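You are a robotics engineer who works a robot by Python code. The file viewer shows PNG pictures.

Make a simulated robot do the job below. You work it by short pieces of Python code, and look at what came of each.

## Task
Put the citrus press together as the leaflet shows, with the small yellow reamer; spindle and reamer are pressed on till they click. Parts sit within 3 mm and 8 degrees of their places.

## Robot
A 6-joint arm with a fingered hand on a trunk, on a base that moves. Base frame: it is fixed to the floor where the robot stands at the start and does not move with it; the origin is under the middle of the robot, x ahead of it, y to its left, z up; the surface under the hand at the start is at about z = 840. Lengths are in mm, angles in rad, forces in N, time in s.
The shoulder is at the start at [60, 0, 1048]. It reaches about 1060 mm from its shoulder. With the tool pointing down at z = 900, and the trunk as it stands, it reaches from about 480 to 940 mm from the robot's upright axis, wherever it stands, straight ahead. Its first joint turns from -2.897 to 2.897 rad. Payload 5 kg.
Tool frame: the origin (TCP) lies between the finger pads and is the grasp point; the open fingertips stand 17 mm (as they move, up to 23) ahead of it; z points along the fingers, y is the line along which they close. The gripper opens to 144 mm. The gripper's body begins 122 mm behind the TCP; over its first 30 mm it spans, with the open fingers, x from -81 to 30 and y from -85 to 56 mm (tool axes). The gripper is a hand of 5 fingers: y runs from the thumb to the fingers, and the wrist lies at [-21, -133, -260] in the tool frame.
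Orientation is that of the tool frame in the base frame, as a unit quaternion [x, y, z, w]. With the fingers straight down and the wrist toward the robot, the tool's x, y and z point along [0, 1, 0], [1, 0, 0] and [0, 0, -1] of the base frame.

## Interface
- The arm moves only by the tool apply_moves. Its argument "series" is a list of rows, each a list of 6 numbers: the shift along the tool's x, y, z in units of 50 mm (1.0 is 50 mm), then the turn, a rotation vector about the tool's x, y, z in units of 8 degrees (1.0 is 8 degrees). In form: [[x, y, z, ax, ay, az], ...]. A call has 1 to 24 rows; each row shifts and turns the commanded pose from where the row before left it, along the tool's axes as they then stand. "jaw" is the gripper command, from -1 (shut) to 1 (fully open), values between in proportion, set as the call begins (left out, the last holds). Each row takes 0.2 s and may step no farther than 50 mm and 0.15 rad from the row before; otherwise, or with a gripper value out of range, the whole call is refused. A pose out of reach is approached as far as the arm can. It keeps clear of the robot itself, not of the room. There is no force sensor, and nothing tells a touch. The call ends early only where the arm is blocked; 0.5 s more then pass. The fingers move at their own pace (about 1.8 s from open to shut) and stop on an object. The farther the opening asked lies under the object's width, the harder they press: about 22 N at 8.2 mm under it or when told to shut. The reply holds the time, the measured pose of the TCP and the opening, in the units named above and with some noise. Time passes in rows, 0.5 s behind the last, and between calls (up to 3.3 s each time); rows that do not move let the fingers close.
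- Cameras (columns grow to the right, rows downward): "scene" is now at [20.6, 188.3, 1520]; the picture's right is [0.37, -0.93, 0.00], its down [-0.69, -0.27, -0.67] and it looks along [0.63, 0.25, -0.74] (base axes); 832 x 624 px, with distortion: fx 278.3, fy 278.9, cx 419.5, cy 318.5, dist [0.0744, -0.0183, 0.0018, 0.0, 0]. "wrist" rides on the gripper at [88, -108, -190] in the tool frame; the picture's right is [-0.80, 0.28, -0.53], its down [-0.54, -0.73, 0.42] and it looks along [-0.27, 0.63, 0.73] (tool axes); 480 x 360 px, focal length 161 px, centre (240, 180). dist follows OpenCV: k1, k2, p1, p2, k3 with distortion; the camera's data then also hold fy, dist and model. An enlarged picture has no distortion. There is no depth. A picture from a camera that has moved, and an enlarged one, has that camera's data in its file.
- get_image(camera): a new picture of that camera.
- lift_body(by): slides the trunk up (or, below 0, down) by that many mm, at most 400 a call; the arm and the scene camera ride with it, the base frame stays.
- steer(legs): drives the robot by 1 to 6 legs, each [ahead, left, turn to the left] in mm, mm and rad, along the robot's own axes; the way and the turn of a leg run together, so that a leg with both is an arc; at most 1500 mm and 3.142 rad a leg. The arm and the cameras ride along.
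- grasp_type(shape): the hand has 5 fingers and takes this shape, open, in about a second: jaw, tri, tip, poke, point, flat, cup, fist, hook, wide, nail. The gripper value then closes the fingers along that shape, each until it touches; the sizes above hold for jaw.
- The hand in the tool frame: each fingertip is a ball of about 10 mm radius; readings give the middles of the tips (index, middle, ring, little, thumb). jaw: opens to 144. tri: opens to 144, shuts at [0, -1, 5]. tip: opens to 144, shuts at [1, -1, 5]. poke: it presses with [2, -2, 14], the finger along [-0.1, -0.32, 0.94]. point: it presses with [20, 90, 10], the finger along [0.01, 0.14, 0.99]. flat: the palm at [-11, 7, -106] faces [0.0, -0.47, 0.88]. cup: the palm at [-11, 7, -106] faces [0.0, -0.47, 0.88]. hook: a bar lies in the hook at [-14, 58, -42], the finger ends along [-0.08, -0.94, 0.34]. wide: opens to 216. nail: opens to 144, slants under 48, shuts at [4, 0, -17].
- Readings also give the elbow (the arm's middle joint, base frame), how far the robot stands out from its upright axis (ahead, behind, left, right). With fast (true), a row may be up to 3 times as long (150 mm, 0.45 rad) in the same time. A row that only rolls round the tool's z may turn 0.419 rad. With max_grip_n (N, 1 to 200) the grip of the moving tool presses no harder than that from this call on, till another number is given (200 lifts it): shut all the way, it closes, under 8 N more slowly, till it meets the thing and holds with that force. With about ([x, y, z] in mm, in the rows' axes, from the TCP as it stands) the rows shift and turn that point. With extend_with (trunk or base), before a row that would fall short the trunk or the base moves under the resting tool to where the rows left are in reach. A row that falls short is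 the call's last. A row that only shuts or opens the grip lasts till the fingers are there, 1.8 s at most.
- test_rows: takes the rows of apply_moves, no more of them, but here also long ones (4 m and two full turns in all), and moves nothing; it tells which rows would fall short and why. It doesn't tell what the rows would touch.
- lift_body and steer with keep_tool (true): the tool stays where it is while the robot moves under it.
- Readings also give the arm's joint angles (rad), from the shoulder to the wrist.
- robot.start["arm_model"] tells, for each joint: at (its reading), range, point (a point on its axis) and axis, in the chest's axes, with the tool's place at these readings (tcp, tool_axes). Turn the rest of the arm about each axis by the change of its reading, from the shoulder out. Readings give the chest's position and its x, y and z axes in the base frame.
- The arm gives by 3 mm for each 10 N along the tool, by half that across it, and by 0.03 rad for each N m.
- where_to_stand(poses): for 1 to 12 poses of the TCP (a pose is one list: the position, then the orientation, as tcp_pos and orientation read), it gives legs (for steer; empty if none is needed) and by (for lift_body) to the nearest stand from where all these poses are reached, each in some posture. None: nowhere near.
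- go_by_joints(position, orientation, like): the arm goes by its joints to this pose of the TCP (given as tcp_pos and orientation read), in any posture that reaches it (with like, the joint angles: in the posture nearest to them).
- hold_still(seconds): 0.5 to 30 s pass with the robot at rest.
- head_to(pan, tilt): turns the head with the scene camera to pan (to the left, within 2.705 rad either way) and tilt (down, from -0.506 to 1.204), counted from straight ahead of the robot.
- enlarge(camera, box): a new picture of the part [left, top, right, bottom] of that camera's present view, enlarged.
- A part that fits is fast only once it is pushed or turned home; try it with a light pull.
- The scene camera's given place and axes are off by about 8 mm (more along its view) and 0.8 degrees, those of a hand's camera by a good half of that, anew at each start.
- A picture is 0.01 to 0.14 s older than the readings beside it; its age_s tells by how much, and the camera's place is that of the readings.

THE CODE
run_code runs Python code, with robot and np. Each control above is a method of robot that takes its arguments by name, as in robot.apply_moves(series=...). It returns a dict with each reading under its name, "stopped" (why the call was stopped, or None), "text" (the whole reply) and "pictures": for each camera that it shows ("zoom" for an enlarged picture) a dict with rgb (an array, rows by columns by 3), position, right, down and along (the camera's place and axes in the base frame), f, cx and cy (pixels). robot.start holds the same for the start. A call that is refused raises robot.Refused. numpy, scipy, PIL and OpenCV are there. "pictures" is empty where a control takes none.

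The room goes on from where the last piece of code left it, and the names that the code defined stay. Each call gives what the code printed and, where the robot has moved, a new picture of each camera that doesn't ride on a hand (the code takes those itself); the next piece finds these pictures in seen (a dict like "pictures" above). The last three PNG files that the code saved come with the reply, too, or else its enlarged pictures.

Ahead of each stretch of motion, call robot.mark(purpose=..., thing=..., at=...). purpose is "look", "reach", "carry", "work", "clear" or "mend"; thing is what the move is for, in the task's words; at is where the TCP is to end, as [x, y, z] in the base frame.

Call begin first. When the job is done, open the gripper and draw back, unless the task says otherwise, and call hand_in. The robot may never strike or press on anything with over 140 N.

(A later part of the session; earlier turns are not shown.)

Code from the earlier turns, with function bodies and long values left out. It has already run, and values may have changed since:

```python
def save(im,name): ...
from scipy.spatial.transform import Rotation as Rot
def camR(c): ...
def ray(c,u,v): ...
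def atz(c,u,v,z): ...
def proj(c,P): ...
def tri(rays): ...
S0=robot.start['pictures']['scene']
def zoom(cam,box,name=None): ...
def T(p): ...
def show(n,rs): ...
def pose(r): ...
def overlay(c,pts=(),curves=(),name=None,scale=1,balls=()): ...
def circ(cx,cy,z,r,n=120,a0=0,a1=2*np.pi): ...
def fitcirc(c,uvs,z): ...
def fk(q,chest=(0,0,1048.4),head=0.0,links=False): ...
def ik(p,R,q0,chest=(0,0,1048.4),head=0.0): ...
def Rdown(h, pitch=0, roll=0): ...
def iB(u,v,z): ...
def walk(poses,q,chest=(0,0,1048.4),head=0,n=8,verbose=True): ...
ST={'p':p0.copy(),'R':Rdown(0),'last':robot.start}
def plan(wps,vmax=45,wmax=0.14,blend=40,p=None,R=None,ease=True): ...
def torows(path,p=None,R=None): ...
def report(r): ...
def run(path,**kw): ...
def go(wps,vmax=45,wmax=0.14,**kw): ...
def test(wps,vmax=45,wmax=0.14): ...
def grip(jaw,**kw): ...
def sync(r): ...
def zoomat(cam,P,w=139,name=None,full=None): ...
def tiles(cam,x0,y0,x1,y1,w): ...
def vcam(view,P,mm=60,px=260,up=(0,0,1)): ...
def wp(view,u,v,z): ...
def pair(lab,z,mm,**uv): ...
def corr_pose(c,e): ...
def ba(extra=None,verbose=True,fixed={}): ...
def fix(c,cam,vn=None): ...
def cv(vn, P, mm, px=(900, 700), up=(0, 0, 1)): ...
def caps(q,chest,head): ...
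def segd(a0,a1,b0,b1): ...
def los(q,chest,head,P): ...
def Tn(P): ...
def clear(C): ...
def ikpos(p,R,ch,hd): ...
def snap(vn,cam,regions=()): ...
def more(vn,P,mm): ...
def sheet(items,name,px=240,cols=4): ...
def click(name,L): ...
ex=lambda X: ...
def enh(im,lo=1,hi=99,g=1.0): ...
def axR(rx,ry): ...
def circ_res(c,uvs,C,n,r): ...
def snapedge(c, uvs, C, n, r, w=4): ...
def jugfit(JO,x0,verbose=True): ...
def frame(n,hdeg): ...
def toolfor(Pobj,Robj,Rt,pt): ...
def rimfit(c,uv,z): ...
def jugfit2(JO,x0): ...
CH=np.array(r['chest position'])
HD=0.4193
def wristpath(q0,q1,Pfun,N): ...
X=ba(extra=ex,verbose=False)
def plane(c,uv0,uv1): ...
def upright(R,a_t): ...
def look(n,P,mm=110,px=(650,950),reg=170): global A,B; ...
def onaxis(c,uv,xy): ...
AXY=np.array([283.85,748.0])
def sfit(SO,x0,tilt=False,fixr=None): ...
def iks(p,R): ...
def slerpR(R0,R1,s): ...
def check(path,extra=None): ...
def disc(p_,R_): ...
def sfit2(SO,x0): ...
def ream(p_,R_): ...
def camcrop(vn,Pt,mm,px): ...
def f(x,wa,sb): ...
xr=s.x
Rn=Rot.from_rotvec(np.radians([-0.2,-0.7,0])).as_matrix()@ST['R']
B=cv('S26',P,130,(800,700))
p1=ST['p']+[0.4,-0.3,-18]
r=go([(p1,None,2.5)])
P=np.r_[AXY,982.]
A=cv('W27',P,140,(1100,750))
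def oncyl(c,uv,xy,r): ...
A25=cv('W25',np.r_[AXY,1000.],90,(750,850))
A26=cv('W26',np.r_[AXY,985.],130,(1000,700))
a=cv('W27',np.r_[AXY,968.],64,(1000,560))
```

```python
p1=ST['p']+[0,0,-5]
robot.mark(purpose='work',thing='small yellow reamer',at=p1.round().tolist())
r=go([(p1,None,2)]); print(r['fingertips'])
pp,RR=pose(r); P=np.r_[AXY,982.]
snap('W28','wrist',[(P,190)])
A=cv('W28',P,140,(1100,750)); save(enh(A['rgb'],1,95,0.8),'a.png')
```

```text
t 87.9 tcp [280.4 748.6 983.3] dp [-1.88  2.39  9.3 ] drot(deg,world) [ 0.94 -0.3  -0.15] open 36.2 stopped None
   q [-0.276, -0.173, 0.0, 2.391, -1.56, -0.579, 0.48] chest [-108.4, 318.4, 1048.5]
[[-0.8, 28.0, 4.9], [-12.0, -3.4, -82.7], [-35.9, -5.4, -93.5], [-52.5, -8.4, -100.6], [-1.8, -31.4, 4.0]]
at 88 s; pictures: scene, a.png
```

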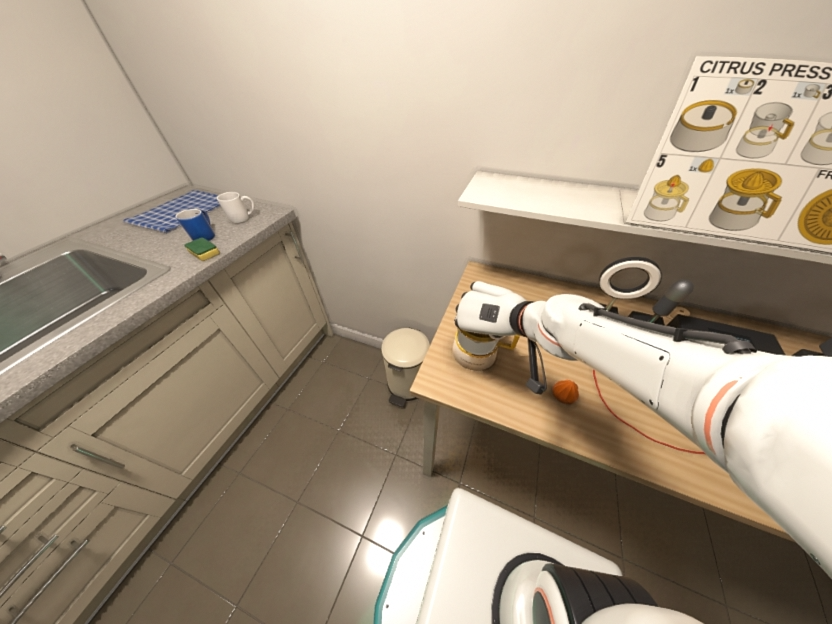

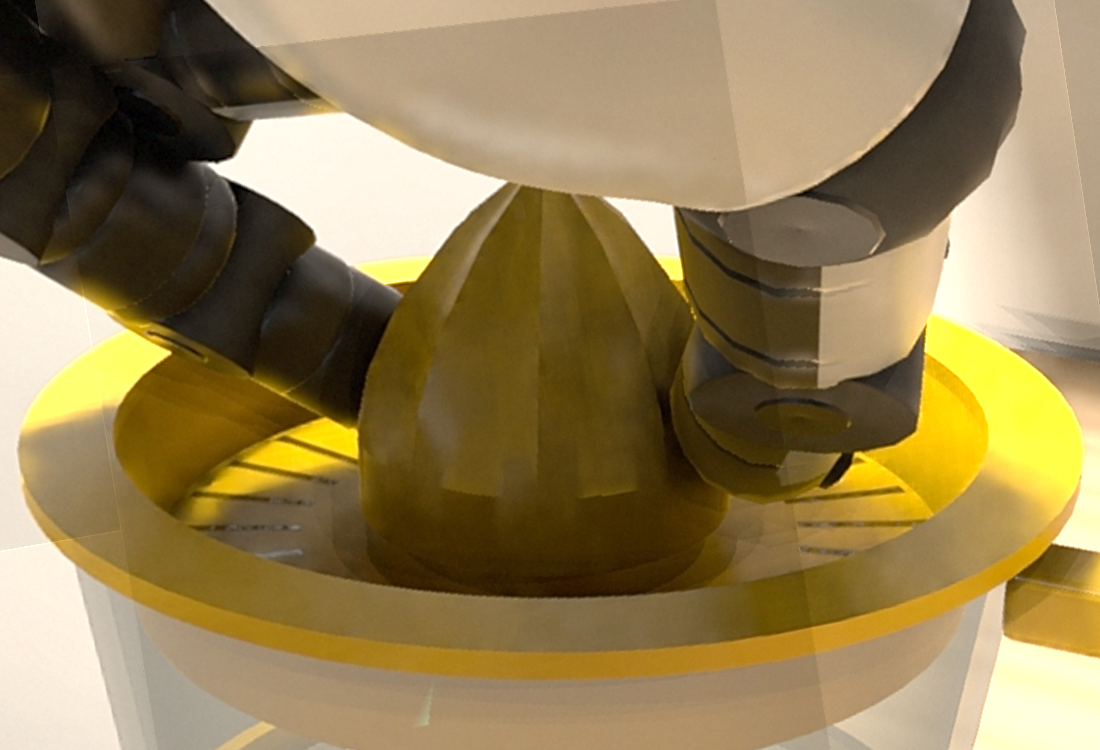

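```python
p1=ST['p']+[0,0,21]
robot.mark(purpose='work',thing='small yellow reamer',at=p1.round().tolist())
r=go([(ST['p']+[0,0,10],None,5),(p1,None,2.5)],jaw=-1,max_grip_n=4); print(r['fingertips'])
pp,RR=pose(r); P=np.r_[AXY,982.]
snap('W29','wrist',[(P,190)])
A=cv('W29',P,140,(1100,750)); save(enh(A['rgb'],1,95,0.8),'a.png')
```

```text
t 90.0 tcp [282.  747.8 993.3] dp [-0.28  1.59 -1.7 ] drot(deg,world) [-0.03 -0.02 -0.14] open 35.9 stopped None
   q [-0.276, -0.19, 0.0, 2.368, -1.662, -0.588, 0.592] chest [-107.8, 319.5, 1047.3]
[[0.8, 25.9, 4.5], [-11.8, -5.2, -79.2], [-35.3, -8.0, -90.2], [-51.9, -8.8, -97.1], [-0.8, -29.0, 3.6]]
at 90 s; pictures: scene, a.png
```

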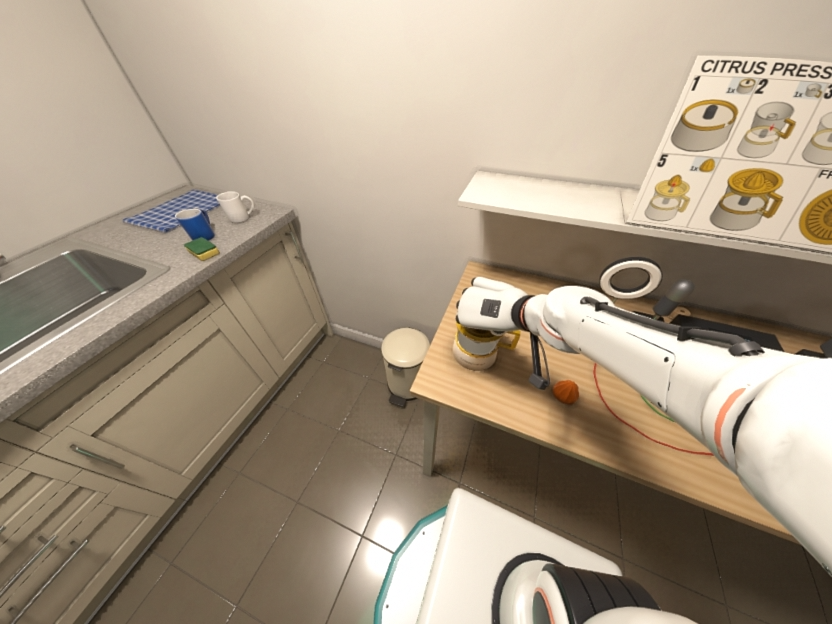

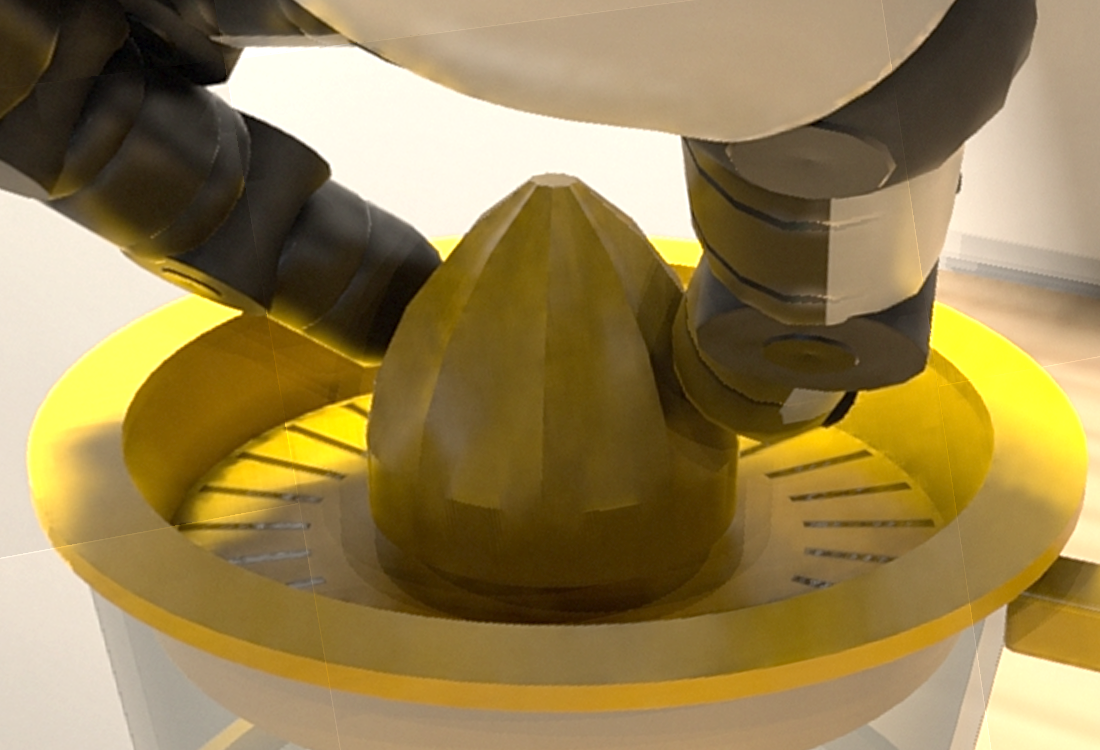

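```python
print('tip',onaxis(A,(552,179),AXY),'band',oncyl(A,(500,508),AXY,23.5),oncyl(A,(587,510),AXY,23.5),'flange',oncyl(A,(557,684),AXY,65.9))
# rectify the leaflet from the first stand
L=cv('S0',atz(fix(S0,'scene','S0'),432,130,1290),640,(1400,1000)); save(L['rgb'],'a.png')
```

```text
tip (np.float64(1007.9609516929162), np.float64(-0.30446432167750453)) band [266.1  732.6  974.76] [274.33 726.51 974.66] flange [246.92 693.42 978.24]
at 90 s; pictures: a.png
```

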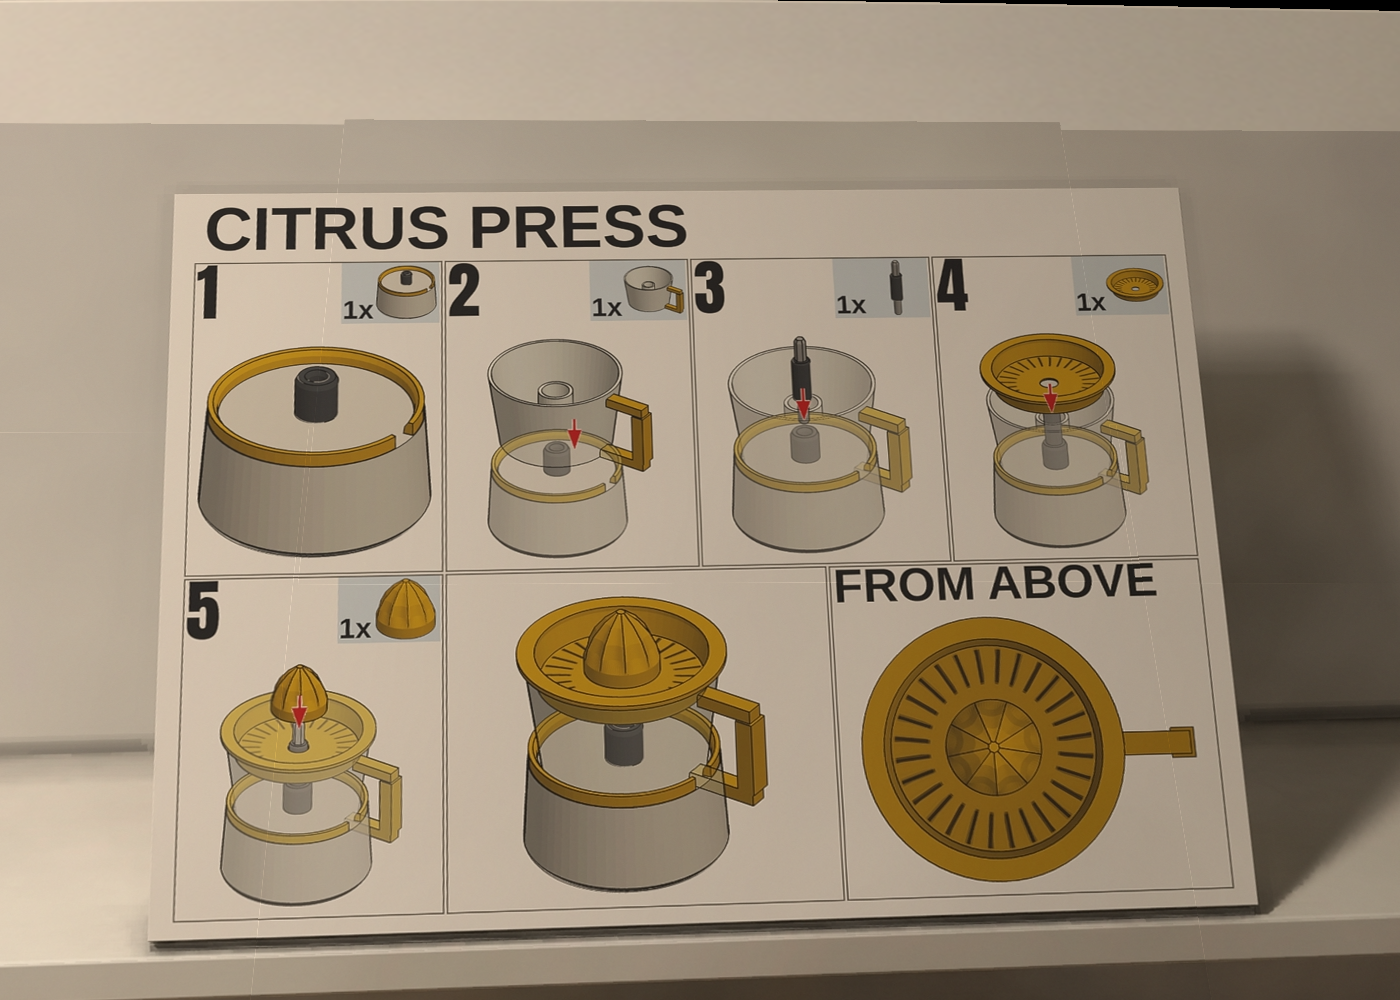

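```python
Pend=iB(570,380,1085)
path=plan([(ST['p']+[0,0,48],None,16),(Pend,None,40)])
q=np.array(ST['last']['joint angles'])
for p_,R_ in path: q,e=ik(p_,R_,q,CH,HD)
print(q,e,clear(caps(q,CH,HD))); t=robot.test_rows(series=torows(path))['text']; assert t.startswith('every row'),t
robot.mark(purpose='clear',thing='citrus press',at=Pend.round().tolist())
r=run(path,jaw=1)
P=np.r_[AXY,935.]
snap('S30','scene',[(P,260)]); snap('W30','wrist',[(P,260)])
B=cv('S30',P+[10,-15,0],230,(900,900)); A=cv('W30',P,230,(900,900)); save(B['rgb'],'a.png'); save(A['rgb'],'b.png')
```

```text
[ 0.29 -0.27  0.    2.2  -1.77 -1.25  0.83] 1.7198543059112762e-13 {}
t 92.5 tcp [ 362.4  580.4 1084.1] dp [-2.96  0.91 -0.9 ] drot(deg,world) [0.24 0.05 0.09] open 136.2 stopped None
   q [0.29, -0.276, 0.0, 2.208, -1.763, -1.251, 0.829] chest [-106.7, 320.1, 1047.7]
at 93 s; pictures: scene, a.png, b.png
```

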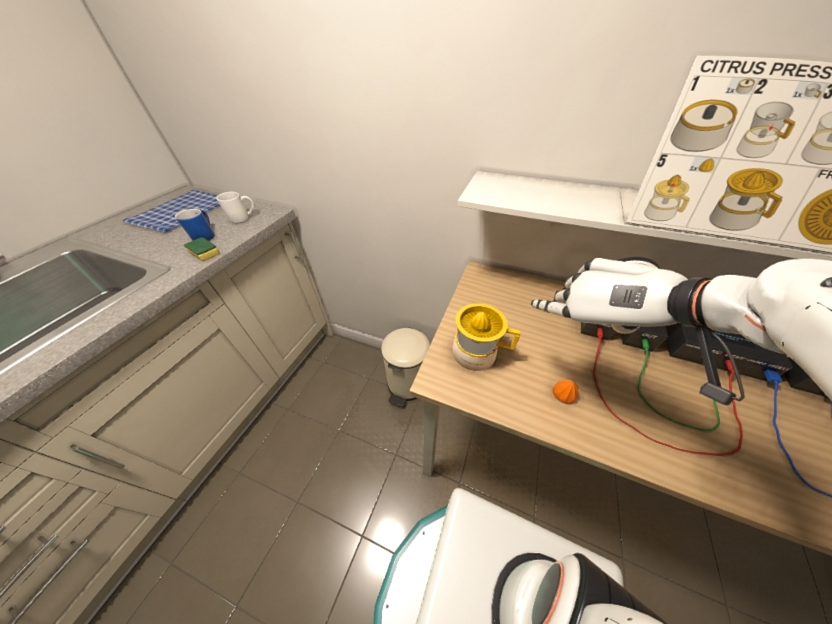

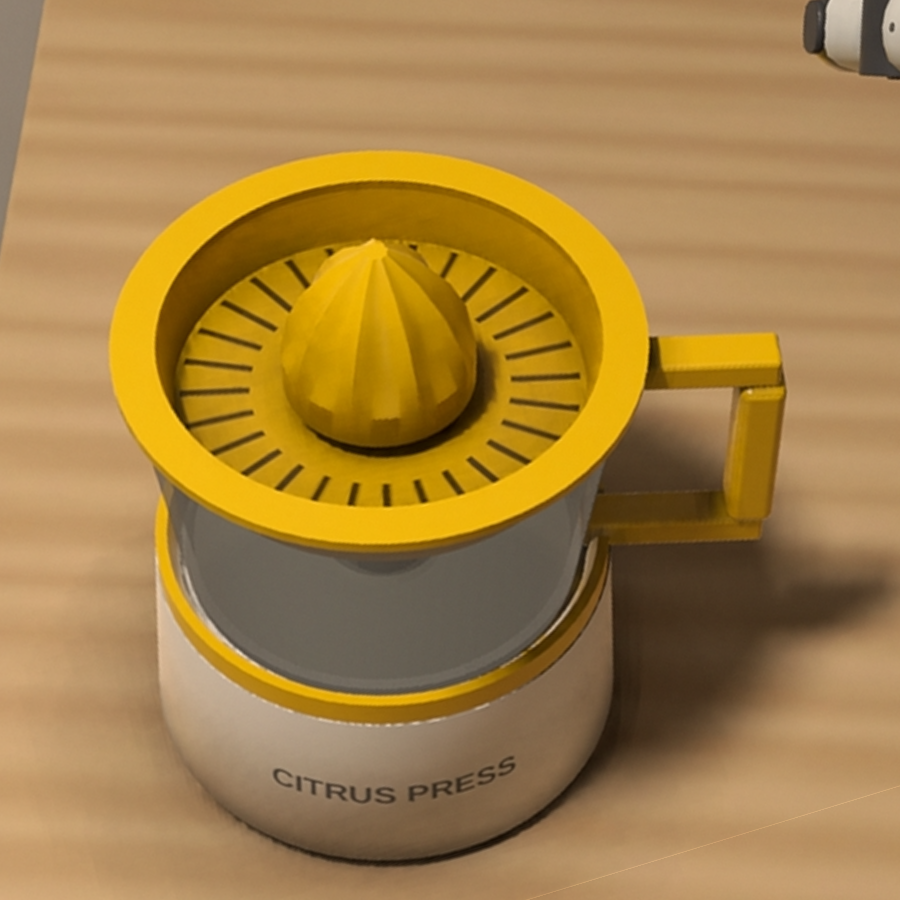

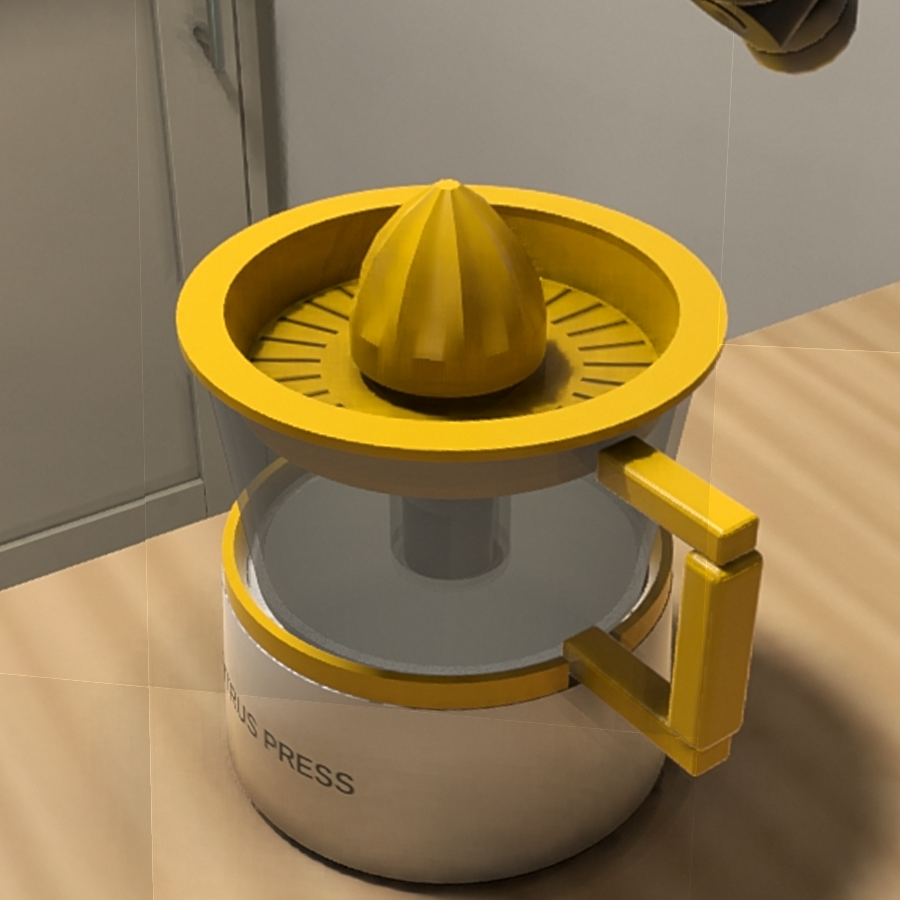

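```python
SO=[(A,'o',[(330,195),(230,237),(176,320),(580,198),(670,238),(727,320),(450,450),(300,425),(610,423)]),(A,'i',[(350,213),(224,310),(679,310),(450,420),(560,215)]),
    (B,'o',[(380,150),(230,184),(110,350),(648,350),(530,183),(380,546),(200,494)]),(B,'i',[(380,180),(155,345),(603,345),(380,506)])]
xf,nf=sfit2(SO,np.r_[AXY,978,0,0,8.8])
print('reamer tip',tri([ray(A,448,185),ray(B,376,250)]))
print('base rim',rimfit(A,[(222,550),(240,600),(300,650),(380,677),(450,683),(540,671)],907.8)[0])
more('S30',X['orange'],80); more('S30',iB(800,100,930),420)
o=cv('S30',X['orange'],70,(400,400)); o=np.array(overlay(o,[X['orange']]))
d=cv('S30',iB(800,100,930),420,(600,400)); d=np.array(overlay(d,[X['mic'],X['sw'],X['P'],X['ring']]))
save(np.concatenate([o,d],1),'a.png')
```

```text
[284.57 747.69 978.85] hole [284.52 747.71 960.6 ] r 8.8 tilt [0.04 0.16] rms 0.22970161412279386
reamer tip (array([ 283.72,  747.43, 1008.94]), [np.float64(0.4606920989284069), np.float64(0.4606920989282955)])
base rim [283.27 748.71 907.8   59.13]
at 96 s; pictures: a.png
```

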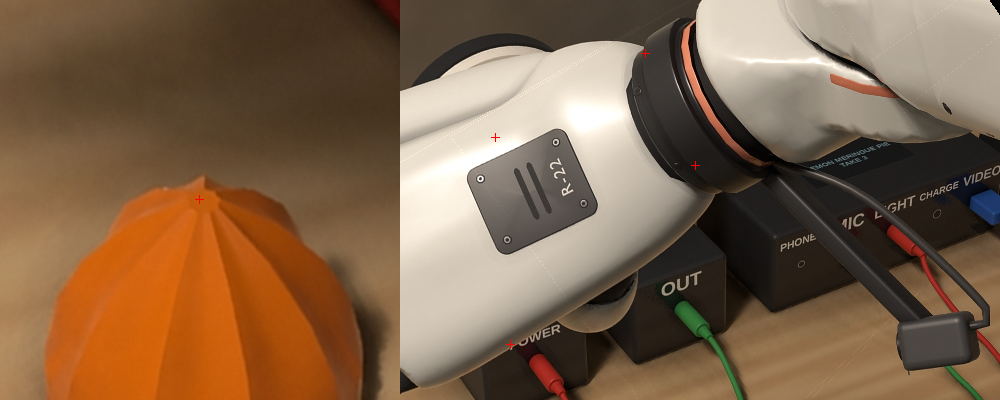

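Request:
hand_in()

```text
Handed in.
```

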